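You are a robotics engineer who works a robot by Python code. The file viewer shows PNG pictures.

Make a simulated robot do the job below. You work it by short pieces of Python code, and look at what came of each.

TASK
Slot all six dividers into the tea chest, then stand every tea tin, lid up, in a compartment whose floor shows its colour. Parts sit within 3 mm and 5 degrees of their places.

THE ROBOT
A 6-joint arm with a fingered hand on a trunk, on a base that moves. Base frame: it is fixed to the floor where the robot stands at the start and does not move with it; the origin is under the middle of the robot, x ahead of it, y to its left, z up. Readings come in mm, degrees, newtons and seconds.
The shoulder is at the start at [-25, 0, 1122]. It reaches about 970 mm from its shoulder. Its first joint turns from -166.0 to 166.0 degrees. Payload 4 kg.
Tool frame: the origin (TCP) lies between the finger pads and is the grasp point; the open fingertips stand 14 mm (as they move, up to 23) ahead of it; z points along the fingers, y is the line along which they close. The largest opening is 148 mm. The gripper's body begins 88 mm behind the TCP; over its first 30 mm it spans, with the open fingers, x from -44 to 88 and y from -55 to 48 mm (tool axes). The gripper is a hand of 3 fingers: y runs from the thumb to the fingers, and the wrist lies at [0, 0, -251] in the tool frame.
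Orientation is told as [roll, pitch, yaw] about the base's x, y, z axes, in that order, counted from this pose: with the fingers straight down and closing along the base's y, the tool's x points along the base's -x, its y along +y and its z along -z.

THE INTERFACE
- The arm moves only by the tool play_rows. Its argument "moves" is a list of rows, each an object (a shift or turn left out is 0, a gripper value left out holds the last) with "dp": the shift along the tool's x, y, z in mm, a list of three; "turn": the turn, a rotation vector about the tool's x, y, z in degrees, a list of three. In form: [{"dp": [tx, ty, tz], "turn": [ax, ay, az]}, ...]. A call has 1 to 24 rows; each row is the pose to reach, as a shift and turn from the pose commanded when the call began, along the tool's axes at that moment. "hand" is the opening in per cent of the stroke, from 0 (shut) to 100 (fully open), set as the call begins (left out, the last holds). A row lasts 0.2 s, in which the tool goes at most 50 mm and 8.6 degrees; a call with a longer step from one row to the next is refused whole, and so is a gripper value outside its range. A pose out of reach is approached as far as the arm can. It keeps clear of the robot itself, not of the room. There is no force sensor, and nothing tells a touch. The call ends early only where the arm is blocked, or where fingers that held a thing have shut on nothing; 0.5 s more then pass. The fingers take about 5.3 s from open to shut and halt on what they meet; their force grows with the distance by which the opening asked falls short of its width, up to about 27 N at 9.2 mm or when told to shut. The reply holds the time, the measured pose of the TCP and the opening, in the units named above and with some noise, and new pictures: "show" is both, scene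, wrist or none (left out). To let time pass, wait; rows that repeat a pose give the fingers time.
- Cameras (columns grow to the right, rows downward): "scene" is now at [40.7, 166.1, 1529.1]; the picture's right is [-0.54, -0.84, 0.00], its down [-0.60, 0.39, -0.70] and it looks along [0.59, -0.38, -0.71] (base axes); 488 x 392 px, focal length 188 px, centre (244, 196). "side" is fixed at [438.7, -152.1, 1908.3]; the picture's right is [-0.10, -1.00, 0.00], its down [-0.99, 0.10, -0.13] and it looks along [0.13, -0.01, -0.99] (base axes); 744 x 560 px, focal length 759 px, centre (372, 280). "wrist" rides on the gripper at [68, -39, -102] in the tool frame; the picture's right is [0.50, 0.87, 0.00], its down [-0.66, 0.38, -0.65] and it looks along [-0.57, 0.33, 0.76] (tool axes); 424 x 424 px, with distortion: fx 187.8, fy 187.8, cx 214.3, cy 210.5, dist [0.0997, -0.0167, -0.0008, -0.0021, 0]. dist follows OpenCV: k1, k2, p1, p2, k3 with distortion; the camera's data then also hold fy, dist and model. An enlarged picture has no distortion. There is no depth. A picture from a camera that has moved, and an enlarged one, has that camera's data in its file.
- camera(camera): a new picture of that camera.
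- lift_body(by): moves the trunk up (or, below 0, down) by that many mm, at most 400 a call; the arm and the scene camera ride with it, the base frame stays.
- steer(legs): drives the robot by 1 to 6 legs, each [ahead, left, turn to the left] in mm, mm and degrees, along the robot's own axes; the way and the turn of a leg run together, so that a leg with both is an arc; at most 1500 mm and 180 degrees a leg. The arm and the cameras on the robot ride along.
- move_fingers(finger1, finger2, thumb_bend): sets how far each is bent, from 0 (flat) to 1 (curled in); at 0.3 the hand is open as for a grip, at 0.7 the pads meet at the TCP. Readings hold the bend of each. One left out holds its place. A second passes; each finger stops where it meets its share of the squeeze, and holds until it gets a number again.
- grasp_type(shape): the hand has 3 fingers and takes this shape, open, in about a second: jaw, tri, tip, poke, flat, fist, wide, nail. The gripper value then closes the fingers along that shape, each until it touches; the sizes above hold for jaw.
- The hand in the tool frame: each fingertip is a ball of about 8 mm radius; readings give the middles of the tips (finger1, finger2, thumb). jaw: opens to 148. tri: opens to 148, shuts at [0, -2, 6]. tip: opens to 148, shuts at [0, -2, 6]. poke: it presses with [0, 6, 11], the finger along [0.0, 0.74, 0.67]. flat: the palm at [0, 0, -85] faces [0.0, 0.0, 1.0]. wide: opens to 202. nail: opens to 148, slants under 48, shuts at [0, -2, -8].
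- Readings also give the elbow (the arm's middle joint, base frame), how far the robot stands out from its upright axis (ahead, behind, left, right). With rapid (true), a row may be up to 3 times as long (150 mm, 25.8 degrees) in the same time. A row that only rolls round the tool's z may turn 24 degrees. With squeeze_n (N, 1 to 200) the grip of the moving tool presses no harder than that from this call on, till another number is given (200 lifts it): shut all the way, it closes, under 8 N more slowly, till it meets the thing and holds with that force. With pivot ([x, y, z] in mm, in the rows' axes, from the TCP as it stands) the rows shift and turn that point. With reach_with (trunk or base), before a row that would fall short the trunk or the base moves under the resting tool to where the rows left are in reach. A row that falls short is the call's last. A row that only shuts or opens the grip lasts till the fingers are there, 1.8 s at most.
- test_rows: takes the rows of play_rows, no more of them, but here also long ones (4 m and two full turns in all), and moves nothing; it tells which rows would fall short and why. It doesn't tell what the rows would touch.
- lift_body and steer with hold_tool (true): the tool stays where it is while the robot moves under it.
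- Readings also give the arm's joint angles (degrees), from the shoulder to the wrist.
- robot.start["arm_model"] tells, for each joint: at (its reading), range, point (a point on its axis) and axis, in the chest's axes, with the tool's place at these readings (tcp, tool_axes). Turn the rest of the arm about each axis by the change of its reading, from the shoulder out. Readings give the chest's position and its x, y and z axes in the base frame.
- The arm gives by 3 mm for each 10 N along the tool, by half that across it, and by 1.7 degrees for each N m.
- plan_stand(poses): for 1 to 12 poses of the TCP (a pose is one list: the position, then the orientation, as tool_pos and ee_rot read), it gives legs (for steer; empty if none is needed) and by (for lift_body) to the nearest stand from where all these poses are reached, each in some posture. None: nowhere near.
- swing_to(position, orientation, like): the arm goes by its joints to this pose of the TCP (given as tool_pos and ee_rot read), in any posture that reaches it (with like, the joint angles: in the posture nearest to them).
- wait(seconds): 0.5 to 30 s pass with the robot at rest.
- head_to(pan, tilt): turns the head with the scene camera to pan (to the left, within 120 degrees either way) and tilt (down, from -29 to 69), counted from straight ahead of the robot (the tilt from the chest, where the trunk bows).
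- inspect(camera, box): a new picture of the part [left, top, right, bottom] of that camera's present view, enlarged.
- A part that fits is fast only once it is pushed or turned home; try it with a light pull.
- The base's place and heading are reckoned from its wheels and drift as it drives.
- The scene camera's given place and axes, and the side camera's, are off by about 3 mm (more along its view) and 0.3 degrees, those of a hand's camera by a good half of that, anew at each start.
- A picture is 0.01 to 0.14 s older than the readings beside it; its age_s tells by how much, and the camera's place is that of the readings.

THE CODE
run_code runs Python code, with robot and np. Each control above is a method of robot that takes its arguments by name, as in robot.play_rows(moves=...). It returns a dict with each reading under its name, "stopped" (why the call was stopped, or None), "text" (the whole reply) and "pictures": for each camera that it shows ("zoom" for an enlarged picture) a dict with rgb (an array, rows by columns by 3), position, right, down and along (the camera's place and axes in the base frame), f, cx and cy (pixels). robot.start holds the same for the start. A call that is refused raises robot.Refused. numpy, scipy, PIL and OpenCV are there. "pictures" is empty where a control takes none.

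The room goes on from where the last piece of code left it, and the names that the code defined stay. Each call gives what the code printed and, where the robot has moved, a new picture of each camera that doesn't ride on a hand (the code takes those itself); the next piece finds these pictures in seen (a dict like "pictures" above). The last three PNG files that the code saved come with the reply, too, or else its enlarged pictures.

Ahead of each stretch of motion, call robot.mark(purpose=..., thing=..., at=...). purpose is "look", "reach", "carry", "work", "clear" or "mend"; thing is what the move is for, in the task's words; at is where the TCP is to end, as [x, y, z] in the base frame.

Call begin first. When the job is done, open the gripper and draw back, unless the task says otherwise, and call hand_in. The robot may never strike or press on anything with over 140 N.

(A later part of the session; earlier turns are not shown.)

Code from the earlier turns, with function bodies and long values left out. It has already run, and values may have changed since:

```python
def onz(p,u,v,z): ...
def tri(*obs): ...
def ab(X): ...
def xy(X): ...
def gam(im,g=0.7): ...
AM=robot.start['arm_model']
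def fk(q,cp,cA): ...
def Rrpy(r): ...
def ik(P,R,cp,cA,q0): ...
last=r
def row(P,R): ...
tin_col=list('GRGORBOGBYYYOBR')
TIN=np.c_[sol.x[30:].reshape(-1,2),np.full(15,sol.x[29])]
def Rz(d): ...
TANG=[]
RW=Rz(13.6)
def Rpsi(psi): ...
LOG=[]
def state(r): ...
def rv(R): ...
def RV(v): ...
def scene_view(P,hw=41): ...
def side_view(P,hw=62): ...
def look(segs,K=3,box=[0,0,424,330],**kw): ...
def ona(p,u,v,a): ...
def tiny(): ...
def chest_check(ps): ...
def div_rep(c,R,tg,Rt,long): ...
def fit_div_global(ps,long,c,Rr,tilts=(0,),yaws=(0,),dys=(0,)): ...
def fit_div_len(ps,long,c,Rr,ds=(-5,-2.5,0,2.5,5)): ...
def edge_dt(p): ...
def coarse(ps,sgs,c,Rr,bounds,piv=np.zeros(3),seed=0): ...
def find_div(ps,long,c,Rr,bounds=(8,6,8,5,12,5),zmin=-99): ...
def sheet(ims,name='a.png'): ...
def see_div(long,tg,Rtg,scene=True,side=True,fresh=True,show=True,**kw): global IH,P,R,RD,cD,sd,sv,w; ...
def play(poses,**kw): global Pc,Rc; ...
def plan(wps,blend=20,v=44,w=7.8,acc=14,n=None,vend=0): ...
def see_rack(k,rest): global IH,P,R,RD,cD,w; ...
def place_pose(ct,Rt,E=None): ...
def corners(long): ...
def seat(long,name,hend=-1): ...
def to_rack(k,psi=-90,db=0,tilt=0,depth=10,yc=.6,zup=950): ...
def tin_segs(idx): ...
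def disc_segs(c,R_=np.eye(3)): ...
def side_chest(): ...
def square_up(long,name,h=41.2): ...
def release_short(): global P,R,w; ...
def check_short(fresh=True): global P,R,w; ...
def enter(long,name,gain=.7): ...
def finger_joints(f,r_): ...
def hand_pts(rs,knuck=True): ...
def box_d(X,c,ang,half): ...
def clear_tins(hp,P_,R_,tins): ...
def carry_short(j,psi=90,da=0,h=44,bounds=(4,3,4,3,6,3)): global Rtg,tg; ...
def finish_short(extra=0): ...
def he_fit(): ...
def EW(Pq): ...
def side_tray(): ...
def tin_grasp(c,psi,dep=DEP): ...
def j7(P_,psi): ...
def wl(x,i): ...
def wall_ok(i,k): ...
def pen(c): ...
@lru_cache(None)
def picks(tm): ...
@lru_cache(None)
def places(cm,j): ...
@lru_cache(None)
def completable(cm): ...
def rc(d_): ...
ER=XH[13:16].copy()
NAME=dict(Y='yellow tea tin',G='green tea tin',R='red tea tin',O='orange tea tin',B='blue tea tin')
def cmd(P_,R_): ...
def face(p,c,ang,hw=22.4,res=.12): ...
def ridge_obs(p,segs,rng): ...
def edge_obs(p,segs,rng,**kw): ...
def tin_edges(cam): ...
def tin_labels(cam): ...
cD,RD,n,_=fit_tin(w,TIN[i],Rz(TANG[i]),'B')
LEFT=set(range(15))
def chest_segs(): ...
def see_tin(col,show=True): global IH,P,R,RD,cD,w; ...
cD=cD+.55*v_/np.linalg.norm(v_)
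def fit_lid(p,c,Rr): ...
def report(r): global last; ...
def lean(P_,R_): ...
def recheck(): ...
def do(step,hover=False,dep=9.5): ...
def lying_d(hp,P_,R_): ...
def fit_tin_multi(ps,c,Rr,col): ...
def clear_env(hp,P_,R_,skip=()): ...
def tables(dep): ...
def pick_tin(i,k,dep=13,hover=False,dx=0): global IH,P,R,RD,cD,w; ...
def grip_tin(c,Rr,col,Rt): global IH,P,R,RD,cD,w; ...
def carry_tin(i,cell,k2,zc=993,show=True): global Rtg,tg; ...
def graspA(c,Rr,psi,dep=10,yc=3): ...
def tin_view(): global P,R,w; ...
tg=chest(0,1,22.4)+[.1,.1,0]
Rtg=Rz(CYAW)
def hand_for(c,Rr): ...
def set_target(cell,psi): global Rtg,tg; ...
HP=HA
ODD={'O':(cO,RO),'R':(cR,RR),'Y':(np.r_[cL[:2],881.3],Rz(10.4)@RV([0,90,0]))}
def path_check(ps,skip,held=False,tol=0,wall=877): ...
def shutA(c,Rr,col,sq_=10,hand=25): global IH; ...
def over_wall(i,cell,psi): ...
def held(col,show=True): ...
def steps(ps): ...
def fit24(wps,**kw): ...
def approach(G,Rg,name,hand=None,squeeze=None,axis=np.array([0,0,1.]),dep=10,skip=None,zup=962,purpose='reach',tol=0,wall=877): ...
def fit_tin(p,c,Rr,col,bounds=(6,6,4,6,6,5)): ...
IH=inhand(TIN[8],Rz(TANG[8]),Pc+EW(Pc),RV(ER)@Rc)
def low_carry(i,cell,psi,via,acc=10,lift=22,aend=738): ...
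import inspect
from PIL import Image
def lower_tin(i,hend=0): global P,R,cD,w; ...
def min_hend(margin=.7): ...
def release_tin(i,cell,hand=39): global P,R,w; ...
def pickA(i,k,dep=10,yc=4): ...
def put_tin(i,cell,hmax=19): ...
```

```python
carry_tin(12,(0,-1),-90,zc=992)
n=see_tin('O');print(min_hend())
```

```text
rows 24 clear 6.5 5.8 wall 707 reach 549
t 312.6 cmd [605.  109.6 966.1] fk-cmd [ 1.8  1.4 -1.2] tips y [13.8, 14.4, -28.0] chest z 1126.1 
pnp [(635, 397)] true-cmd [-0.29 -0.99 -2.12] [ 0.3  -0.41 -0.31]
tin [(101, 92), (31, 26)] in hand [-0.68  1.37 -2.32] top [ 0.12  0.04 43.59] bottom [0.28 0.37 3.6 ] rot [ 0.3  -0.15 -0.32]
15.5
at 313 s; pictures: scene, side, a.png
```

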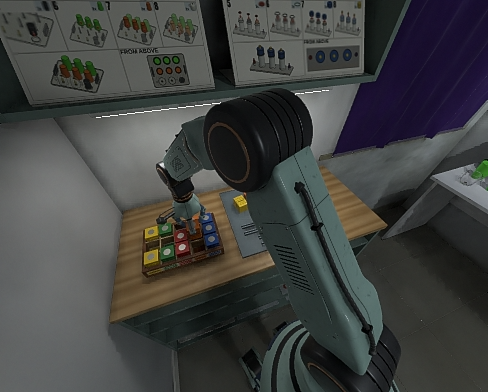

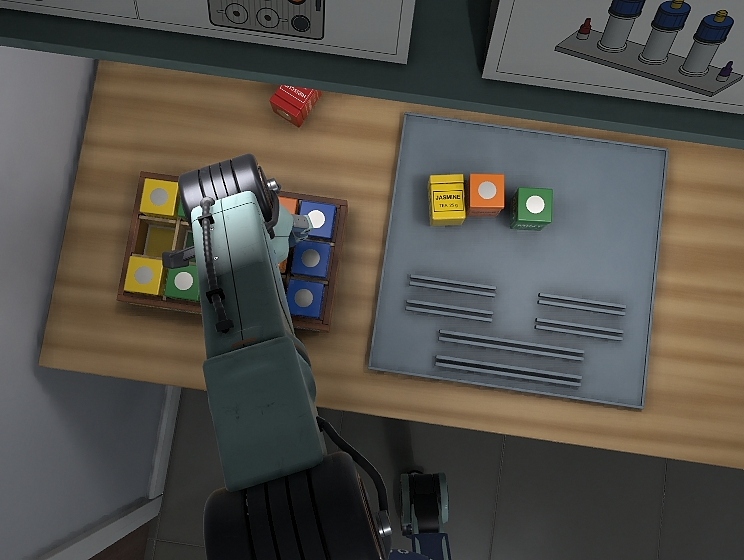

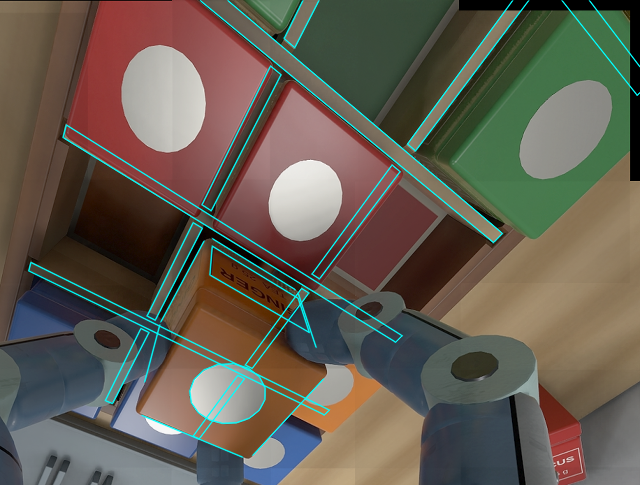

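```python
assert lower_tin(12,15.5)
release_tin(12,(0,-1),hand=43)
```

```text
t 314.6 cmd [604.9 109.6 938. ] fk-cmd [ 2.1  0.6 -0.2] tips y [13.8, 14.4, -28.0] chest z 1126.1 
pnp [(585, 382)] true-cmd [-0.04 -1.49 -1.17] [ 0.1  -0.27 -0.12]
lowered [(76, 62)] [ 0.41 -0.41 16.21] slip [0.06 0.16 0.22]
t 315.6 cmd [604.9 109.6 938. ] fk-cmd [ 2.   0.6 -0.2] tips y [19.2, 19.3, -38.3] chest z 1126.1 
pnp [(625, 270)] true-cmd [ 0.32 -1.3  -1.  ] [-0.09 -0.09 -0.05]
released [(86, 86)] [-1.29 -0.42 -0.18] [ 0.15 -0.03  0.56] 63.5 [[34.7, 19.2, 6.0], [-34.8, 19.3, 4.8], [0.4, -38.3, 4.6]]
at 316 s; pictures: scene, side, a.png
```

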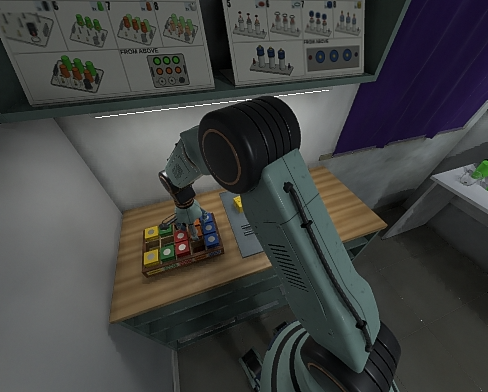

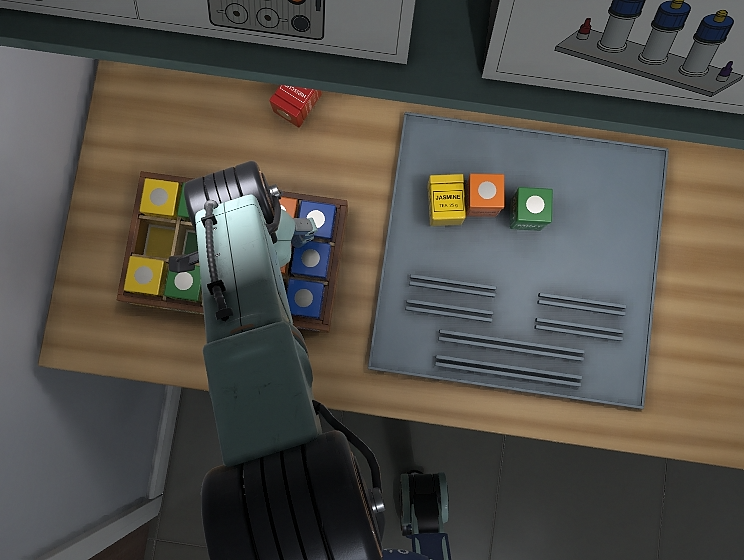

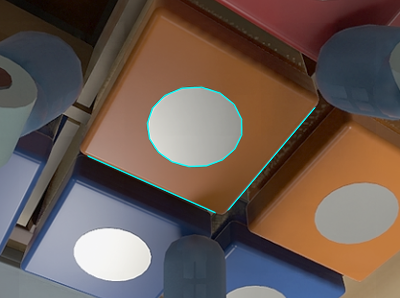

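```python
pickA(7,0,dep=8.5)
assert abs(IH[0][0])<2 and -2<IH[0][1]<5 and IH[0][2]<-1.2,IH
carry_tin(7,(0,1),0,zc=992)
n=see_tin('G');print(min_hend())
```

```text
rows 20 clear 11.9 37.4 wall 780 reach 608
t 319.9 cmd [ 720.7 -234.1  918.4] fk-cmd [ 1.   2.7 -1. ] tips y [19.2, 19.3, -39.3] chest z 1126.1 
t 321.0 cmd [ 720.7 -234.1  918.4] fk-cmd [ 0.9  2.7 -1. ] tips y [15.1, 14.9, -28.6] chest z 1126.1 
held [(108, 96), (43, 43)] slip [-0.45 -3.32 -0.77] [0.33 0.32 0.  ] 48.2 [[28.2, 15.1, 4.7], [-28.8, 14.9, 4.8], [0.2, -28.6, 5.7]]
rows 22 clear 6.5 5.8 wall 778 reach 612
t 324.0 cmd [605.4 214.3 965. ] fk-cmd [  44.5 -164.3   26.2] tips y [11.5, 12.9, -26.0] chest z 1125.6 STOP stopped in row 13: the held thing left the tool; the commanded pose is now the measured one
t: 324.0
tool_pos: [643.0, -103.0, 991.1]
ee_rot: [0.0, -0.1, -11.7]
opening: 38.8
shape: jaw
bend: [0.62, 0.61, 0.59]
fingertips: [[21.4, 11.5, 5.5], [-21.4, 12.9, 4.7], [-0.7, -26.0, 5.6]]
joint angles: [-3.7, 25.4, 0.0, 92.8, -0.6, 53.9, -74.3]
elbow: [342.1, -123.6, 1413.9]
joints allow a turn about the tool's z of: [240.0, -90.0]
trunk travel left (down, up): [-272.0, 45.0]
robot x, y, heading: [130.2, -136.1, 0.1]
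stands out: [579.0, 280.0, 362.0, 260.0]
chest position: [75.4, -137.2, 1125.6]
chest axes: [[0.9908, -0.0008, -0.1355], [0.0007, 1.0, -0.0006], [0.1355, 0.0005, 0.9908]]
head pan, tilt: [-32.8, 45.3]
stopped in row 13: the held thing left the tool; the commanded pose is now the measured one
Traceback (most recent call last):
  File "code116", line 3, in <module>
    carry_tin(7,(0,1),0,zc=992)
    ~~~~~~~~~^^^^^^^^^^^^^^^^^^
  File "code82", line 10, in carry_tin
    path_check(ps,i,True);play(ps);LEFT.discard(i)
                          ~~~~^^^^
  File "code39", line 10, in play
    print(r['text']);raise RuntimeError('stopped')
                     ^^^^^^^^^^^^^^^^^^^^^^^^^^^^^
RuntimeError: stopped
at 324 s; pictures: scene, side, a.png
```

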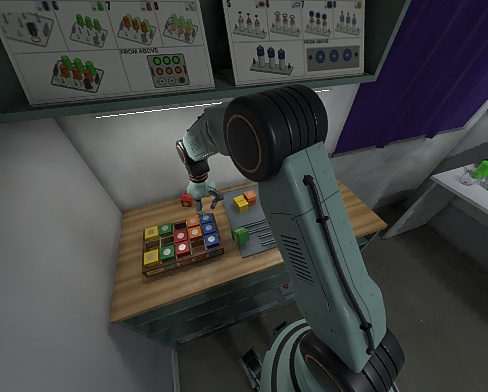

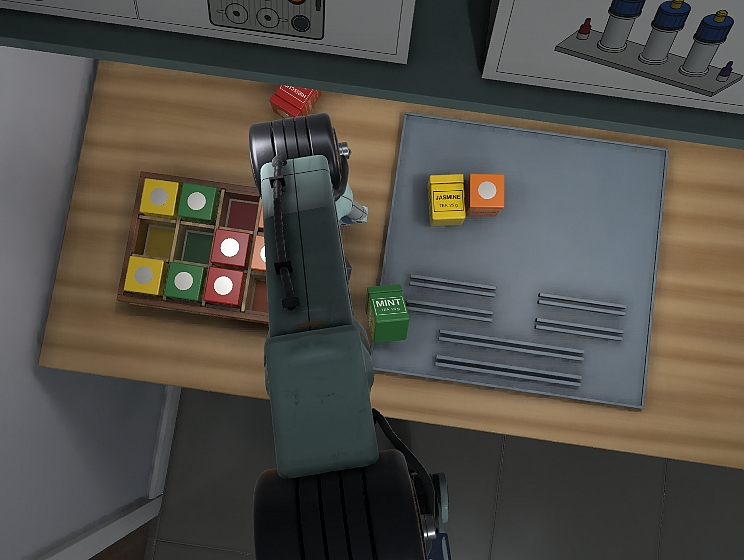

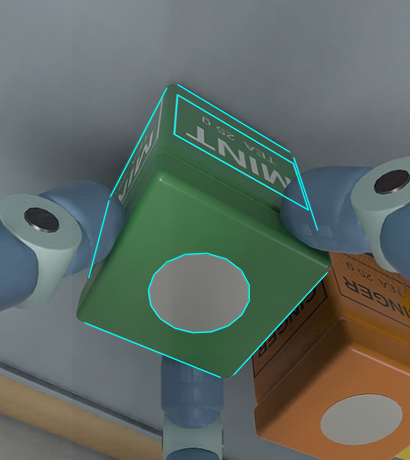

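```python
P_,R_,Pf,Rf=state(last);Pc,Rc=P_.copy(),R_.copy();print(Pc,Pf,rv(Rc@Rpsi(0).T))
for k,(p_,r_,l_) in enumerate(LOG):
    if l_['stopped'] or k>len(LOG)-75: print(k,l_['t'],p_.round(0),round(float(np.degrees(np.arctan2(-r_[0,1],r_[1,1])))),l_['opening'],l_['fingertips'],l_['bend'],l_['chest position'][2],(l_['stopped'] or '')[:30])
LEFT.discard(7)
recheck()
v1=side_view([550,-55,880],hw=45);v2=side_view([715,-115,890],hw=45)
cY,RY=fit_tin_multi([v2],*ODD['Y'],'Y');print(cY-ODD['Y'][0],rv(RY@ODD['Y'][1].T))
v3=scene_view([550,-55,880],hw=30)
Image.fromarray(gam(v1['rgb'])).save('/tmp/s1.png');Image.fromarray(gam(v3['rgb'])).save('/tmp/s2.png')
```

```text
[575. 214. 966.] -90 46.4 [[14.4, 9.4, 5.7], [-16.4, 8.0, 5.6], [0.3, -50.0, 5.6]] [0.65, 0.65, 0.47] 1126.1 
77 163.8 [573. 215. 926.] -88 46.4 [[14.4, 9.4, 5.7], [-16.4, 8.0, 5.6], [0.3, -50.0, 5.6]] [0.65, 0.65, 0.47] 1126.1 
78 165.0 [573. 215. 926.] -88 56.5 [[20.7, 11.5, 6.3], [-20.7, 11.6, 6.3], [-0.6, -55.8, 6.9]] [0.61, 0.61, 0.45] 1126.1 
79 169.7 [ 645. -376.  917.] -170 56.2 [[20.7, 11.5, 6.3], [-20.7, 11.6, 6.3], [-0.6, -55.8, 6.9]] [0.61, 0.61, 0.45] 1126.1 
80 170.9 [ 645. -376.  917.] -170 44.8 [[14.0, 8.3, 6.2], [-15.2, 8.8, 6.3], [0.4, -49.0, 6.0]] [0.65, 0.65, 0.48] 1126.1 
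81 176.3 [606. 141. 964.] -180 44.9 [[14.6, 8.7, 4.6], [-15.5, 7.7, 5.6], [-0.2, -49.1, 4.7]] [0.65, 0.65, 0.47] 1126.1 
82 178.6 [607. 140. 919.] -179 44.9 [[14.6, 8.7, 4.6], [-15.5, 7.7, 5.6], [-0.3, -49.8, 4.4]] [0.66, 0.65, 0.47] 1126.1 
83 179.6 [607. 140. 919.] -179 57.2 [[21.9, 12.9, 6.7], [-22.4, 11.9, 6.0], [0.6, -55.4, 6.3]] [0.61, 0.61, 0.45] 1126.1 
84 183.9 [676. -99. 918.] -94 56.7 [[21.0, 11.6, 6.2], [-22.4, 11.9, 6.0], [0.6, -55.4, 6.3]] [0.61, 0.61, 0.45] 1126.1 
85 185.2 [676. -99. 918.] -94 44.5 [[14.4, 7.7, 6.2], [-13.4, 7.4, 5.8], [-0.5, -49.5, 5.9]] [0.66, 0.66, 0.48] 1126.1 
86 190.3 [574. 269. 964.] -90 43.7 [[14.7, 8.7, 6.0], [-14.1, 8.2, 5.8], [-0.1, -48.7, 5.7]] [0.65, 0.65, 0.48] 1126.1 
87 194.4 [ 787. -284.  939.] 5 43.7 [[14.7, 8.7, 6.0], [-14.1, 8.2, 5.8], [-0.1, -48.7, 5.7]] [0.65, 0.65, 0.48] 1126.1 
88 195.3 [ 787. -284.  939.] 5 54.7 [[20.8, 12.5, 6.3], [-21.2, 13.4, 6.0], [0.1, -53.2, 5.9]] [0.61, 0.61, 0.45] 1126.1 
89 196.2 [ 788. -284.  919.] 5 54.7 [[20.8, 12.5, 6.3], [-21.2, 13.4, 6.0], [0.1, -53.2, 5.9]] [0.61, 0.61, 0.45] 1126.1 
90 197.3 [ 788. -284.  919.] 5 44.4 [[15.2, 11.8, 8.6], [-16.1, 10.6, 7.0], [-0.2, -46.0, 6.1]] [0.63, 0.63, 0.5] 1126.1 
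91 198.1 [ 788. -284.  929.] 5 44.2 [[15.2, 11.8, 8.6], [-16.1, 10.6, 7.0], [-0.2, -46.0, 6.1]] [0.63, 0.63, 0.5] 1126.1 
92 203.0 [535. 109. 968.] 91 37.1 [[11.0, 6.4, 6.5], [-13.4, 6.9, 6.1], [0.2, -45.9, 6.1]] [0.67, 0.66, 0.5] 1126.1 
93 206.9 [ 802. -351.  939.] -3 37.1 [[11.0, 6.4, 6.5], [-13.4, 6.9, 6.1], [0.2, -45.9, 6.1]] [0.67, 0.66, 0.5] 1126.1 
94 207.7 [ 802. -351.  939.] -3 56.5 [[22.5, 11.7, 5.1], [-21.0, 12.1, 5.6], [0.1, -56.1, 6.0]] [0.61, 0.61, 0.45] 1126.1 
95 208.8 [ 802. -352.  914.] -3 56.6 [[22.5, 11.7, 5.1], [-21.0, 12.1, 5.6], [0.1, -56.1, 6.0]] [0.61, 0.61, 0.45] 1126.1 
96 210.1 [ 802. -352.  914.] -3 46.5 [[15.4, 9.0, 7.3], [-12.6, 9.0, 6.6], [-0.6, -50.6, 5.9]] [0.64, 0.65, 0.47] 1126.1 
97 215.2 [658. 183. 961.] 0 45.4 [[13.5, 8.5, 6.5], [-15.1, 9.2, 5.6], [0.0, -51.4, 5.9]] [0.65, 0.65, 0.47] 1126.1 
98 218.4 [801. -91. 917.] -4 65.2 [[34.9, 20.3, 5.7], [-34.6, 20.3, 5.8], [-0.4, -41.1, 6.3]] [0.52, 0.53, 0.53] 1126.1 
99 220.0 [801. -91. 917.] -4 43.7 [[28.9, 15.0, 5.2], [-28.1, 16.6, 4.8], [0.4, -22.5, 3.8]] [0.57, 0.57, 0.61] 1126.1 
100 220.9 [801. -91. 925.] -4 43.5 [[28.9, 15.0, 5.2], [-29.0, 15.2, 4.6], [0.4, -22.5, 3.8]] [0.57, 0.57, 0.61] 1126.1 
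101 223.8 [738. 209. 926.] 0 42.7 [[28.6, 15.0, 5.1], [-29.0, 15.2, 4.6], [-0.5, -23.1, 5.8]] [0.57, 0.57, 0.61] 1126.1 
102 226.3 [658. 209. 965.] 1 42.8 [[28.6, 15.0, 5.1], [-29.0, 15.2, 4.6], [-0.5, -23.1, 5.8]] [0.57, 0.57, 0.61] 1126.1 
103 228.6 [660. 210. 920.] 0 43.4 [[28.6, 15.0, 5.1], [-29.3, 14.1, 4.6], [-0.8, -24.3, 5.0]] [0.57, 0.57, 0.61] 1126.1 
104 229.9 [660. 210. 920.] 0 64.9 [[35.6, 19.8, 5.1], [-34.9, 20.1, 4.6], [0.3, -38.7, 6.0]] [0.53, 0.53, 0.53] 1126.1 
105 234.6 [ 738. -362.  918.] -104 64.9 [[35.6, 19.8, 5.1], [-34.9, 20.1, 4.6], [0.3, -40.0, 6.1]] [0.53, 0.53, 0.53] 1126.1 
106 237.9 [ 738. -362.  918.] -104 24.6 [[27.9, 14.9, 5.1], [-29.1, 16.2, 5.2], [0.5, -4.0, 4.6]] [0.57, 0.57, 0.7] 1126.1 
107 239.5 [ 738. -362.  918.] -104 62.3 [[34.3, 19.8, 5.1], [-34.0, 19.8, 5.2], [0.3, -39.1, 5.3]] [0.53, 0.53, 0.54] 1126.1 
108 240.7 [ 758. -367.  917.] -104 61.9 [[34.3, 19.8, 5.1], [-34.0, 19.8, 5.2], [0.3, -39.1, 5.3]] [0.53, 0.53, 0.54] 1126.1 
109 241.7 [ 758. -367.  917.] -104 47.3 [[30.1, 14.7, 5.3], [-29.7, 15.0, 4.9], [0.4, -26.8, 3.4]] [0.57, 0.57, 0.58] 1126.1 
110 246.8 [738. 269. 928.] -180 46.6 [[28.1, 13.7, 5.0], [-28.5, 13.5, 4.7], [0.2, -24.5, 3.2]] [0.58, 0.58, 0.59] 1126.1 
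111 250.3 [553. 274. 964.] -180 46.3 [[28.1, 13.7, 4.9], [-28.4, 13.1, 5.2], [0.2, -24.5, 3.2]] [0.58, 0.58, 0.59] 1126.1 
112 252.8 [553. 274. 919.] -180 46.3 [[28.1, 13.7, 4.9], [-27.6, 14.3, 5.2], [0.2, -24.5, 3.2]] [0.58, 0.58, 0.59] 1126.1 
113 254.1 [553. 274. 919.] -180 63.2 [[34.4, 18.6, 6.3], [-35.1, 19.6, 5.5], [-0.8, -39.4, 6.0]] [0.53, 0.53, 0.53] 1126.1 
114 259.3 [ 719. -269.  962.] -13 63.6 [[34.3, 19.8, 6.4], [-33.6, 20.3, 5.9], [0.0, -39.4, 5.6]] [0.53, 0.53, 0.53] 1126.1 
115 261.1 [ 730. -305.  917.] -2 63.6 [[34.3, 19.8, 6.4], [-33.6, 20.3, 5.9], [0.0, -39.4, 5.6]] [0.53, 0.53, 0.53] 1126.1 
116 262.1 [ 730. -305.  917.] -2 48.7 [[28.0, 12.9, 5.4], [-29.0, 13.9, 4.9], [-0.1, -29.1, 3.4]] [0.58, 0.57, 0.57] 1126.1 
117 266.7 [738.  55. 939.] 90 49.2 [[27.9, 14.3, 5.2], [-28.7, 14.7, 5.2], [-0.7, -28.0, 3.4]] [0.57, 0.57, 0.57] 1126.1 
118 269.0 [659.  55. 964.] 90 48.9 [[27.9, 14.3, 5.2], [-28.7, 14.7, 5.2], [-0.7, -28.0, 3.4]] [0.57, 0.57, 0.57] 1126.1 
119 271.4 [660.  56. 918.] 90 48.8 [[27.7, 15.3, 5.0], [-28.2, 15.3, 5.1], [-0.7, -28.0, 3.4]] [0.57, 0.57, 0.57] 1126.1 
120 272.7 [660.  56. 918.] 90 63.8 [[33.8, 20.0, 6.1], [-35.6, 19.6, 5.8], [0.0, -38.6, 6.2]] [0.53, 0.53, 0.53] 1126.1 
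121 277.9 [620. -11. 914.] -125 64.3 [[33.8, 20.0, 6.1], [-35.6, 19.6, 5.8], [-0.4, -39.3, 4.3]] [0.53, 0.53, 0.53] 1126.1 
122 279.0 [620. -11. 914.] -125 51.4 [[26.9, 15.5, 4.6], [-29.2, 14.4, 4.9], [0.2, -30.0, 3.3]] [0.57, 0.57, 0.57] 1126.1 
123 281.1 [620. -18. 954.] -125 50.4 [[26.9, 15.5, 4.6], [-29.6, 14.4, 4.7], [-0.1, -29.9, 4.7]] [0.57, 0.57, 0.57] 1126.1 
124 285.4 [658. 108. 962.] -179 50.0 [[26.9, 15.5, 4.6], [-29.6, 14.4, 4.7], [0.2, -28.4, 5.0]] [0.57, 0.57, 0.57] 1126.1 
125 287.8 [659. 108. 923.] -179 50.0 [[28.0, 16.0, 5.0], [-27.9, 16.4, 4.5], [0.2, -28.4, 5.0]] [0.57, 0.57, 0.57] 1126.1 
126 288.9 [659. 108. 923.] -179 57.9 [[31.2, 18.1, 5.4], [-31.7, 18.5, 4.4], [-0.1, -34.8, 5.5]] [0.55, 0.55, 0.55] 1126.1 
127 292.3 [ 659. -161.  917.] 159 64.3 [[33.8, 19.1, 4.3], [-34.3, 20.2, 5.2], [0.5, -40.4, 6.2]] [0.53, 0.53, 0.53] 1126.1 
128 293.4 [ 659. -161.  917.] 159 49.4 [[28.9, 14.3, 4.4], [-29.1, 13.7, 4.8], [0.1, -28.2, 4.2]] [0.57, 0.57, 0.57] 1126.1 
129 298.6 [659. 268. 964.] -179 49.4 [[27.7, 14.6, 4.8], [-27.7, 14.0, 5.2], [0.1, -28.2, 4.2]] [0.57, 0.57, 0.57] 1126.1 
130 301.1 [660. 269. 919.] -179 49.7 [[29.1, 14.7, 4.6], [-28.0, 15.1, 5.4], [0.1, -28.2, 4.2]] [0.57, 0.57, 0.57] 1126.1 
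131 302.2 [660. 269. 919.] -179 64.3 [[35.1, 19.8, 6.5], [-34.4, 20.0, 4.8], [0.3, -38.8, 6.1]] [0.53, 0.53, 0.53] 1126.1 
132 306.6 [ 655. -230.  918.] -91 63.7 [[33.7, 19.8, 6.5], [-34.4, 20.0, 4.8], [0.3, -38.8, 6.1]] [0.53, 0.53, 0.53] 1126.1 
133 307.5 [ 655. -230.  918.] -91 48.6 [[27.4, 13.3, 4.3], [-29.1, 14.2, 4.6], [0.4, -28.0, 2.9]] [0.58, 0.57, 0.57] 1126.1 
134 312.6 [605. 110. 966.] -90 48.7 [[28.7, 13.8, 5.6], [-28.7, 14.4, 4.3], [0.4, -28.0, 2.9]] [0.58, 0.57, 0.58] 1126.1 
135 314.6 [605. 110. 938.] -89 48.8 [[28.7, 13.8, 5.6], [-28.7, 14.4, 4.3], [0.4, -28.0, 2.9]] [0.57, 0.57, 0.58] 1126.1 
136 315.6 [605. 110. 938.] -89 63.5 [[34.7, 19.2, 6.0], [-34.8, 19.3, 4.8], [0.4, -38.3, 4.6]] [0.53, 0.53, 0.53] 1126.1 
137 319.9 [ 721. -234.  918.] 5 63.6 [[34.7, 19.2, 6.0], [-34.8, 19.3, 4.8], [-0.3, -39.3, 6.2]] [0.53, 0.53, 0.53] 1126.1 
138 321.0 [ 721. -234.  918.] 5 48.2 [[28.2, 15.1, 4.7], [-28.8, 14.9, 4.8], [0.2, -28.6, 5.7]] [0.57, 0.57, 0.58] 1126.1 
139 324.0 [605. 214. 965.] 0 38.8 [[21.4, 11.5, 5.5], [-21.4, 12.9, 4.7], [-0.7, -26.0, 5.6]] [0.62, 0.61, 0.59] 1125.6 stopped in row 13: the held th
{6: [-0.0, -0.0]}
[ 745.57 -109.56  881.86] [-9.69 83.58  7.14] axis [0.98 0.19 0.1 ] [(51, 48), (15, 8)]
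[0.27 0.17 0.56] [-1.09 -6.23  0.49]
at 324 s; pictures: a.png, s1.png, s2.png
```

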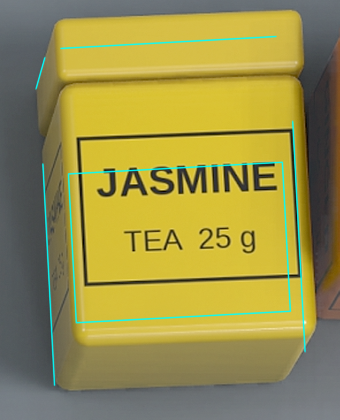

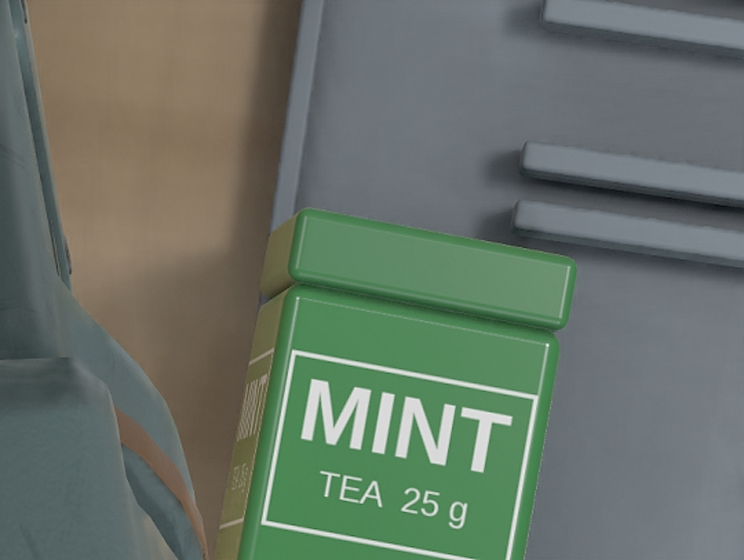

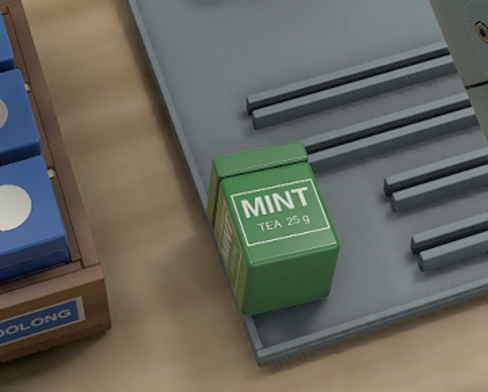

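```python
print(AM['range'],AM['at'])
v1=side_view([530,-62,885],hw=45)
def lie(yaw,roll=0): return Rz(yaw)@RV([roll,0,0])@RV([0,90,0])
def refit_lying(vs,c,Rr,col,bounds=(12,12,2,6,3,8)):
    cam=Rr.T@(vs[0]['position']-c)
    for p in vs: p['fl']=np.sqrt(p['rgb'].astype(np.float32)*255)
    c,Rr=coarse([vs[0]],[tin_edges(cam)[16:]+tin_labels(cam)],c,Rr,bounds,np.array([0,0,-31.]))[:2]
    return fit_tin_multi(vs,c,Rr,col)
Image.fromarray(gam(v1['rgb'])).save('/tmp/s1.png')
```

```text
[[-164.0, 164.0], [-84.0, 118.0], [0.0, 0.0], [2.0, 147.0], [-164.0, 164.0], [-115.0, 115.0], [-172.0, 172.0]] [46.68, 7.15, 0.0, 106.14, 6.45, 61.51, -139.5]
at 324 s; pictures: s1.png
```

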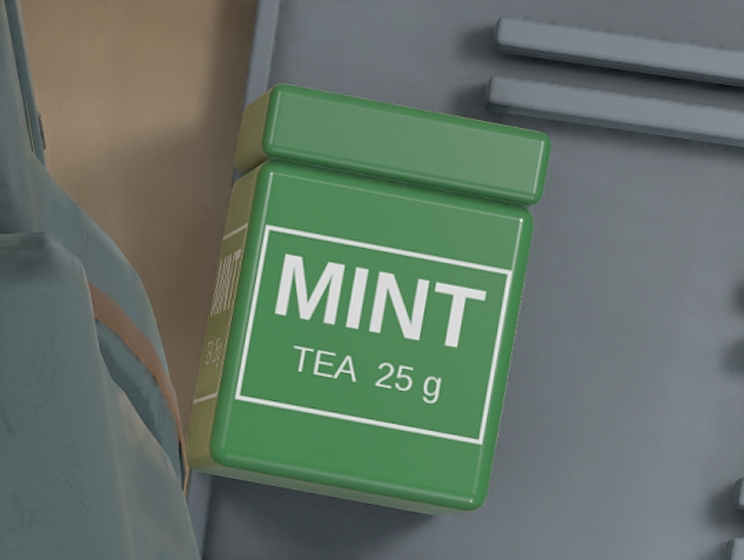

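```python
p1=onz(v1,268,226,908);p2=onz(v1,513,271,904);p3=onz(v1,482,444,904);p4=onz(v1,237,398,908);print(p1,p2,p3,p4)
yaw=np.degrees(np.arctan2(*((p1+p2-p3-p4)[[1,0]])));R0=lie(yaw,5);c0=(p1+p2+p3+p4)/4-R0@[-22.4,0,-37.6];print(yaw,c0)
v3=scene_view([530,-62,885],hw=30)
cG,RG=fit_tin_multi([v1,v3],c0,R0,'G');Image.open('a.png').save('/tmp/s1.png')
print('rail ends',onz(v1,492,90,870),onz(v1,500,32,870))
v2=side_view([720,-115,890],hw=45);v4=scene_view([720,-115,890],hw=30)
cY,RY=fit_tin_multi([v2,v4],ODD['Y'][0]+ODD['Y'][1][:,2]*6,ODD['Y'][1],'Y')
```

```text
[533.81 -47.84 908.  ] [532.47 -87.65 904.  ] [504.46 -86.46 904.  ] [506.04 -46.77 908.  ]
-2.3197821209293523 [556.84 -66.75 883.69]
[556.11 -65.89 883.03] [ 6.62 91.48  3.1 ] axis [ 1.   -0.04 -0.03] [(76, 32), (79, 59), (43, 31), (61, 39)]
rail ends [564.06 -81.58 870.  ] [573.83 -81.59 870.  ]
[ 746.16 -109.26  883.71] [-10.18  90.8    5.99] axis [ 0.98  0.18 -0.02] [(58, 52), (0, 0), (37, 16), (43, 24)]
at 324 s; pictures: s1.png, a.png
```

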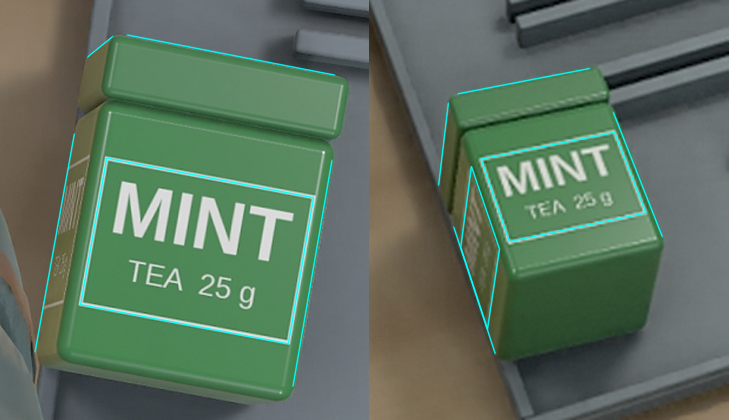

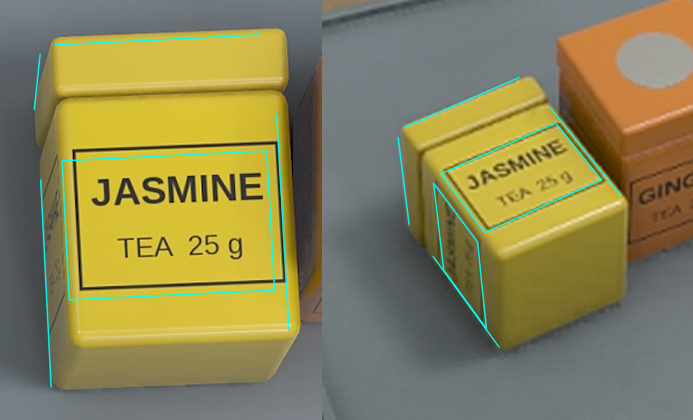

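```python
ODD['G']=(cG,RG)
CP,CA=np.array(LOG[138][2]['chest position']),LOG[138][2]['chest axes']
def IK(P_,R_,q0=None):
    q,e=ik(xy(P_),RW.T@R_,CP,CA,last['joint angles'] if q0 is None else q0);return q,e
FG=RG@RV([0,-90,0])  # x: toward lid, y: left, z: up
print(FG)
for th in (60,50,45,40,30,20,0,-15,-25,-30,-35):
    Rg=FG@RV([0,th,0])@Rpsi(-90);pin=cG+FG@[-13,0,0];G=pin-Rg@[0,16.5,5]
    q,e=IK(G,Rg);pts=fk(q,CP,CA)[2]
    print(th,G.round(0),q.round(0),round(e,2),'elbow',ab(pts[3]).round(0),'wrist',(G-251*Rg[:,2]).round(0),clear_env(HP,G,Rg),(box_d((HP[:,:3]@Rg.T+G-cG)@RG,np.array([0,0,-31.]),0,np.array([23,23,31]))-HP[:,3]).reshape(3,-1).min(1).round(1))
```

```text
[[ 1.    0.04  0.03]
 [-0.04  0.99 -0.11]
 [-0.03  0.11  0.99]]
60 [534. -61. 898.] [-21.  60.   0.  93. -53. 100.  20.] 0.0 elbow [ 434.   91. 1229.] wrist [549. 189. 915.] (17.0, 32.5, 837.4) [-8.5  9.2 14.7]
50 [532. -61. 896.] [-21.  61.   0.  93. -53. 100.  30.] 0.0 elbow [ 434.   92. 1228.] wrist [549. 189. 915.] (16.7, 32.7, 833.1) [-4.3  5.7  8. ]
45 [531. -60. 895.] [-21.  61.   0.  93. -53. 100.  35.] 0.0 elbow [ 434.   92. 1228.] wrist [548. 189. 914.] (16.3, 32.5, 831.5) [-2.4  3.8  4.1]
40 [530. -60. 894.] [-21.  61.   0.  93. -52.  99.  40.] 0.0 elbow [ 434.   92. 1228.] wrist [548. 189. 914.] (16.8, 32.6, 830.4) [-0.8  2.1  0.1]
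30 [529. -60. 891.] [-21.  61.   0.  93. -52.  99.  50.] 0.0 elbow [ 434.   92. 1227.] wrist [548. 189. 913.] (18.1, 33.3, 828.6) [ 1.7  0.2 -6.3]
20 [528. -60. 889.] [-21.  61.   0.  93. -52.  99.  60.] 0.0 elbow [ 434.   93. 1226.] wrist [547. 190. 912.] (19.0, 34.2, 826.3) [ 3.2  1.4 -3.1]
0 [527. -59. 883.] [-21.  61.   0.  93. -51.  98.  80.] 0.0 elbow [ 435.   93. 1224.] wrist [547. 190. 910.] (18.9, 33.4, 827.4) [ 3.   3.6 -1.4]
-15 [528. -59. 879.] [-21.  61.   0.  92. -51.  97.  95.] 0.0 elbow [ 435.   93. 1223.] wrist [548. 190. 908.] (18.7, 31.9, 833.2) [ 0.4  2.5 -4.6]
-25 [529. -58. 876.] [-21.  62.   0.  92. -51.  97. 105.] 0.0 elbow [ 435.   93. 1221.] wrist [548. 190. 907.] (18.6, 31.7, 839.1) [ 0.8  0.5 -3.2]
-30 [530. -58. 875.] [-21.  62.   0.  92. -52.  97. 110.] 0.0 elbow [ 436.   93. 1221.] wrist [549. 190. 907.] (18.6, 31.6, 836.4) [ 2.1 -0.8  0.2]
-35 [531. -58. 874.] [-21.  62.   0.  92. -52.  97. 115.] 0.0 elbow [ 436.   93. 1221.] wrist [549. 190. 906.] (19.0, 31.6, 831.1) [ 3.8 -2.4  4.2]
at 324 s; pictures: none, as the robot has not moved
```

```python
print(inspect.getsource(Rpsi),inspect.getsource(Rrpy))
import dis
def gl(code):
    s={i.argval for i in dis.get_instructions(code) if i.opname=='LOAD_GLOBAL'}
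    for c_ in code.co_consts:
        if hasattr(c_,'co_code'): s|=gl(c_)
    return s
use={}
for f,v_ in list(globals().items()):
    if inspect.isfunction(v_) and v_.__code__.co_filename.startswith('code'):
        for g_ in gl(v_.__code__):
            if g_ in globals() and not callable(globals()[g_]) and not inspect.ismodule(globals()[g_]): use.setdefault(g_,[]).append(f)
for k,v_ in use.items(): print(k,v_[:7])
```

```text
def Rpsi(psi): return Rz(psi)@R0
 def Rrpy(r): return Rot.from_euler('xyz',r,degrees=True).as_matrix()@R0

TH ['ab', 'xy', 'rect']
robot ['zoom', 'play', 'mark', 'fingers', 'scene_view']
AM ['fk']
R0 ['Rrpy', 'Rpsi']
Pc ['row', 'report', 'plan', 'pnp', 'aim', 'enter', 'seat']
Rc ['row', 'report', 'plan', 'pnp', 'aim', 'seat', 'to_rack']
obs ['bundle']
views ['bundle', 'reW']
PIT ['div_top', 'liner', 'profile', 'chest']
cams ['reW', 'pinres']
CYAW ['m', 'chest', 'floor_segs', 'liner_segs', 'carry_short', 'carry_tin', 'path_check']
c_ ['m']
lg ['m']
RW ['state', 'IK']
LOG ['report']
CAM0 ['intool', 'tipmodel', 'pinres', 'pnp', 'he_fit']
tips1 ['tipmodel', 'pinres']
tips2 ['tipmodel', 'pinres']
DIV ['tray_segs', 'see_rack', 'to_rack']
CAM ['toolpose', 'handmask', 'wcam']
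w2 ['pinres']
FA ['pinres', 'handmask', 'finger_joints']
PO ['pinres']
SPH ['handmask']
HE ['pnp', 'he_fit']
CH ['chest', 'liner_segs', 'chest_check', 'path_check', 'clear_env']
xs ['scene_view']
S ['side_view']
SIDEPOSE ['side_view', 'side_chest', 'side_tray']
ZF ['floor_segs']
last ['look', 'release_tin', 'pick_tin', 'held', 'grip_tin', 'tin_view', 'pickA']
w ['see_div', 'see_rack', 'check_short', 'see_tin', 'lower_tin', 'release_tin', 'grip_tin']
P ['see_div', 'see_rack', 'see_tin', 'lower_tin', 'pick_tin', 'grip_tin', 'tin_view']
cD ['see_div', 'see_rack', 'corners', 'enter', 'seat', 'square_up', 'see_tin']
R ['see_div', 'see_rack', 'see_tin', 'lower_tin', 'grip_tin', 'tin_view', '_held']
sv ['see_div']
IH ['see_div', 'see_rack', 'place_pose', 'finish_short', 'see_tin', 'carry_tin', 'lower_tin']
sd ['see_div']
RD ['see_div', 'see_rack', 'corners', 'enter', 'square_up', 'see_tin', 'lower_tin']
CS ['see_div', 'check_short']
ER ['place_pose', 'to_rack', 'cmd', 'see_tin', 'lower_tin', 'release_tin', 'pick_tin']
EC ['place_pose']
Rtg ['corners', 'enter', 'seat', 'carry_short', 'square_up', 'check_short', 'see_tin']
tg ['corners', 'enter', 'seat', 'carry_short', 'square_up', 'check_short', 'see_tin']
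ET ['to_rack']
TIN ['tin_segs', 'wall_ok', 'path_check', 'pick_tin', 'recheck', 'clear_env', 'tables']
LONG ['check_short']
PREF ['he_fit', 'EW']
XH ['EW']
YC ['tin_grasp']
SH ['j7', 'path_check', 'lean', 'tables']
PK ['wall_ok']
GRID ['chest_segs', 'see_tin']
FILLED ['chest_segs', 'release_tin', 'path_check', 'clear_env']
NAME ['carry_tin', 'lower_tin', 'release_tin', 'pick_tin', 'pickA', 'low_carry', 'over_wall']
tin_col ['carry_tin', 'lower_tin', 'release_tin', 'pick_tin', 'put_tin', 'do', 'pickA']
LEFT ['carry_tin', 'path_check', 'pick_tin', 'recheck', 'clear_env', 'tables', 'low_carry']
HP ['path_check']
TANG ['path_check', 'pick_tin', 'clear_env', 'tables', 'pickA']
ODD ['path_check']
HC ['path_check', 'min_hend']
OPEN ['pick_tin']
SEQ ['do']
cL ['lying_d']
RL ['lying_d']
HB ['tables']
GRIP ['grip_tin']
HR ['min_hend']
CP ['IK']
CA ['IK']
at 324 s; pictures: none, as the robot has not moved
```

```python
R0=np.diag([-1.,1,-1]);print(Pc,rv(Rc@Rpsi(0).T))
def tin_d(hp,P_,R_,c,Rr): return (box_d((hp[:,:3]@R_.T+P_-c)@Rr,np.array([0,0,-31.]),0,np.array([23,23,31]))-hp[:,3]).reshape(3,-1).min(1).round(1)
for th in (60,50,45,40,30,20,0,-15,-25,-30,-35):
    Rg=FG@RV([0,th,0])@Rpsi(-90);pin=cG+FG@[-13,0,0];G=pin-Rg@[0,16.5,5]
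    q,e=IK(G,Rg);pts=fk(q,CP,CA)[2]
    print(th,G.round(0),q.round(0),round(e,2),'elbow',ab(pts[3]).round(0),'wrist',(G-251*Rg[:,2]).round(0),clear_env(HP,G,Rg),tin_d(HP,G,Rg,cG,RG))
```

```text
[649.19  51.08 991.1 ] [ 0.  -0.1  1.9]
60 [540. -67. 900.] [ 12.  58.   0.  70.   8. 106.  -3.] 0.0 elbow [ 491.  -92. 1239.] wrist [ 760.  -89. 1018.] (26.8, 37.4, 866.9) [ 3.4  3.4 16.8]
50 [537. -67. 899.] [12. 51.  0. 79.  8. 94. -3.] 0.0 elbow [ 473.  -93. 1285.] wrist [ 733.  -91. 1054.] (29.3, 38.1, 868.2) [ 3.4  3.4 11.1]
45 [535. -67. 899.] [12. 47.  0. 84.  8. 88. -3.] 0.0 elbow [ 462.  -93. 1306.] wrist [ 717.  -93. 1070.] (29.4, 38.5, 868.3) [3.4 3.4 7.7]
40 [534. -67. 898.] [12. 44.  0. 89.  9. 82. -3.] 0.0 elbow [ 450.  -94. 1326.] wrist [ 700.  -93. 1084.] (29.6, 38.7, 868.5) [3.4 3.4 4. ]
30 [532. -66. 896.] [12. 37.  0. 98.  9. 69. -4.] 0.0 elbow [ 424.  -94. 1361.] wrist [ 663.  -94. 1109.] (29.8, 40.0, 868.8) [ 3.4  3.4 -4.1]
20 [530. -66. 894.] [ 12.  31.   0. 107.  10.  56.  -5.] 0.0 elbow [ 397.  -93. 1391.] wrist [ 621.  -95. 1126.] (30.2, 41.7, 869.3) [ 3.4  3.4 -4.4]
0 [527. -65. 889.] [ 11.  21.   0. 125.  17.  28. -10.] 0.0 elbow [ 347.  -92. 1432.] wrist [ 533.  -92. 1138.] (30.8, 42.4, 870.4) [ 3.4  3.4 -1.2]
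-15 [526. -65. 884.] [ 10.  17.   0. 137.  58.   7. -51.] 0.0 elbow [ 326.  -89. 1445.] wrist [ 467.  -89. 1127.] (30.9, 42.3, 861.5) [ 3.4  3.4 -3.4]
-25 [526. -64. 881.] [  9.  18.   0. 144. -16. -14.  25.] 0.0 elbow [ 327.  -86. 1444.] wrist [ 426.  -85. 1111.] (30.8, 42.2, 852.3) [ 3.4  3.4 -6.1]
-30 [526. -64. 880.] [  8.  19.   0. 148.  -7. -23.  16.] 0.0 elbow [ 334.  -83. 1440.] wrist [ 406.  -83. 1100.] (30.8, 41.6, 848.0) [ 3.4  3.4 -4.2]
-35 [527. -64. 879.] [  7.  21.   0. 150.  -2. -33.  13.] 0.0 elbow [ 345.  -80. 1432.] wrist [ 388.  -81. 1087.] (30.7, 41.1, 843.8) [ 3.4  3.4 -2.6]
at 324 s; pictures: none, as the robot has not moved
```

```python
va=side_view([585,-85,866],hw=25);vb=scene_view([585,-85,866],hw=14)
Image.fromarray(gam(va['rgb'])).save('/tmp/s1.png');Image.fromarray(gam(vb['rgb'])).resize((976,784),Image.LANCZOS).save('/tmp/s2.png')
```

```text
at 324 s; pictures: s1.png, s2.png
```

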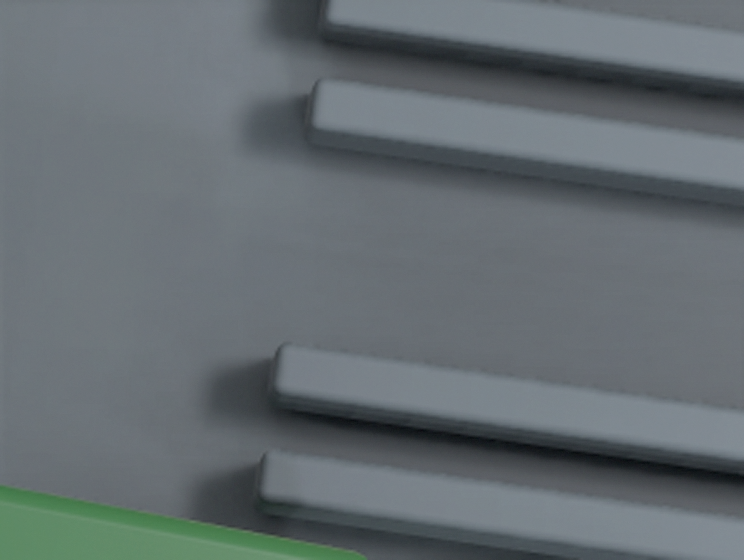

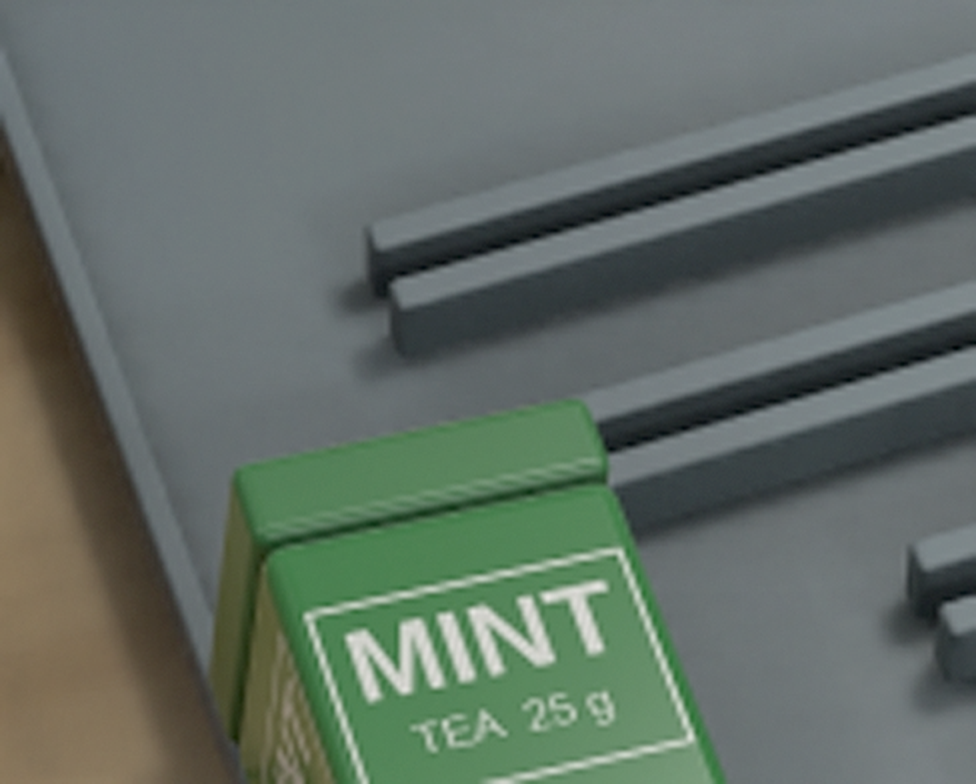

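```python
print(tri((va,314,132),(vb,402/2,308/2)),onz(vb,404/2,356/2,858.3))
RAILS=[(np.array([569,-140,864.]),np.array([8,60,6.3])),(np.array([604,-140,864.]),np.array([8,60,6.3]))]
def body_pts():
    o=[]
    for z_,r_ in ((-88,52),(-110,55),(-136,55),(-170,50),(-210,55)):
        o+=[[r_*np.cos(a_),r_*np.sin(a_),z_,0] for a_ in np.arange(16)*np.pi/8]
    o+=[[0,0,-251,72],[72,-42,-102,24],[60,-35,-135,15]]
    return np.array(o,float)
HBODY=body_pts()
def tin_pts(): return np.array([np.r_[IH[0]+IH[1]@[x_,y_,z_],0] for x_ in (-23,-8,8,23) for y_ in (-23,-8,8,23) for z_ in (-62,-40,-20,0)])
def full_check(ps,hp,skip=(),held=False,verbose=True):
    q=np.array(last['joint angles']);out=[]
    pts=np.r_[hp,HBODY]
    for P_,R_ in ps:
        q2,e=IK(P_,R_,q);dq=np.abs(q2-q).max();q=q2;Pt_,Rt_=P_+EW(P_),RV(ER)@R_
        o=[]
        for h_ in [pts]+([tin_pts()] if held else []):
            X=h_[:,:3]@Rt_.T+Pt_;ce=clear_env(h_,Pt_,Rt_,skip)
            od=min([99]+[(box_d((X-c)@Rr,np.array([0,0,-31.]),0,np.array([23,23,31]))-h_[:,3]).min() for k_,(c,Rr) in ODD.items() if k_ not in skip])
            rl=min((box_d(X,c,0,hf)-h_[:,3]).min() for c,hf in RAILS)
            o.append([ce[0],ce[1],od,rl,ce[2],(X[:,0]+h_[:,3]).max(),(X[:,1]+h_[:,3]).max()])
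        el=ab(fk(q,CP,CA)[2][3])
        if verbose: print(P_.round(0),q.round(0)[[0,1,3,4,5,6]],'dq %.0f e %.1f'%(dq,e),'el',el.round(0)[[0,2]],*[np.round(x,0 ) for x in o])
        assert e<.5 and all(lo-.01<=v_<=hi+.01 for v_,(lo,hi) in zip(q,AM['range'])),q
        out.append(o)
    out=np.array(out);print('min chest,tins,odd,rail,z',out[:,:,:5].min(0).round(1).tolist(),'max a,b',out[:,:,5:].max((0,1)).round(0),'steps',np.round(steps(ps),1),len(ps));return out
FG2=Rz(-2.3)@RV([2,0,0])
Rgt=FG2@RV([0,57,0])@Rpsi(-90);pin=cG+FG@[-13,0,1.5];Gt=pin-Rgt@[0,17,5.5];G,Rg=cmd(Gt,Rgt)
ps=fit24([(G+[22,0,62],RV(.93*rv(Rg@Rc.T))@Rc),(G+[5,0,18],Rg),(G,Rg)],blend=[(40,20),3],v=[40,18,9])
o=full_check(ps,HP);print(tin_d(HP,Gt,Rgt,cG,RG))
print(robot.test_rows(moves=[row(*x) for x in ps])['text'])
```

```text
(array([596.33, -81.39, 870.83]), [0.16, 0.16]) [597.31 -81.81 858.3 ]
[648.  50. 991.] [ -4.  26.  92.  -1.  55. -73.] dq 1 e 0.0 el [ 362. 1413.] [ 76.  53.  99. 141. 976. 722. 123.]
[645.  45. 990.] [ -4.  26.  91.  -2.  57. -69.] dq 4 e 0.0 el [ 365. 1410.] [ 73.  51.  99. 138. 973. 726. 125.]
[639.  38. 988.] [ -4.  28.  90.  -3.  61. -64.] dq 5 e 0.0 el [ 371. 1405.] [ 69.  47.  99. 132. 969. 733. 127.]
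[632.  29. 986.] [ -4.  29.  87.  -4.  66. -58.] dq 6 e 0.0 el [ 379. 1397.] [ 64.  42.  99. 127. 964. 743. 128.]
[626.  20. 984.] [ -3.  31.  85.  -5.  71. -52.] dq 6 e 0.0 el [ 388. 1389.] [ 59.  38.  91. 123. 960. 754. 127.]
[619.  11. 982.] [ -3.  33.  83.  -5.  76. -46.] dq 6 e 0.0 el [ 398. 1379.] [ 55.  38.  84. 120. 955. 766. 124.]
[612.   2. 980.] [ -2.  35.  81.  -5.  80. -41.] dq 5 e 0.0 el [ 408. 1369.] [ 55.  42.  79. 115. 951. 777. 119.]
[605.  -7. 978.] [ -1.  38.  79.  -4.  85. -36.] dq 5 e 0.0 el [ 418. 1358.] [ 57.  41.  76. 101. 947. 788. 111.]
[598. -16. 976.] [  0.  40.  77.  -4.  89. -31.] dq 5 e 0.0 el [ 427. 1347.] [ 60.  39.  74.  89. 944. 799. 101.]
[591. -25. 973.] [  2.  42.  75.  -3.  93. -26.] dq 5 e 0.0 el [ 436. 1336.] [ 57.  38.  65.  79. 941. 809.  88.]
[584. -35. 971.] [  3.  44.  73.  -1.  96. -21.] dq 5 e 0.0 el [ 445. 1326.] [ 55.  39.  56.  72. 939. 818.  73.]
[577. -44. 969.] [  5.  46.  72.  -0. 100. -16.] dq 5 e 0.0 el [ 453. 1315.] [ 53.  39.  47.  66. 936. 825.  56.]
[570. -52. 965.] [  7.  47.  72.   2. 102. -11.] dq 5 e 0.0 el [ 460. 1305.] [ 52.  39.  38.  63. 933. 830.  37.]
[563. -59. 960.] [  8.  49.  71.   3. 104.  -7.] dq 4 e 0.0 el [ 465. 1297.] [ 49.  42.  30.  58. 928. 833.  31.]
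[557. -64. 953.] [  9.  50.  72.   4. 105.  -3.] dq 3 e 0.0 el [ 469. 1290.] [ 46.  44.  22.  52. 922. 833.  27.]
[551. -65. 941.] [ 10.  51.  72.   5. 104.  -1.] dq 2 e 0.0 el [ 474. 1282.] [ 40.  41.   9.  40. 910. 830.  25.]
[545. -65. 925.] [ 11.  53.  73.   6. 103.   1.] dq 2 e 0.0 el [ 478. 1273.] [ 32.  37.   1.  26. 895. 827.  24.]
[542. -65. 915.] [ 11.  54.  73.   6. 102.   1.] dq 1 e 0.0 el [ 480. 1267.] [ 29.  36.   2.  16. 885. 824.  24.]
[540. -65. 906.] [ 11.  54.  74.   6. 101.   1.] dq 1 e 0.0 el [ 482. 1264.] [ 28.  36.   3.   7. 877. 822.  24.]
[538. -65. 902.] [ 11.  55.  74.   6. 101.   1.] dq 0 e 0.0 el [ 482. 1262.] [ 26.  36.   3.   4. 873. 821.  24.]
min chest,tins,odd,rail,z [[26.1, 36.1, 0.7, 3.7, 872.7]] max a,b [833. 128.] steps [17.1  7.7] 20
[ 3.2  3.6 16.3]
every row is in reach
fingertips at the last pose, as now bent (base frame): [[516.0, -169.0, 889.0], [504.0, -213.0, 888.0], [489.0, -186.0, 922.0]]
at 324 s; pictures: scene, side
```

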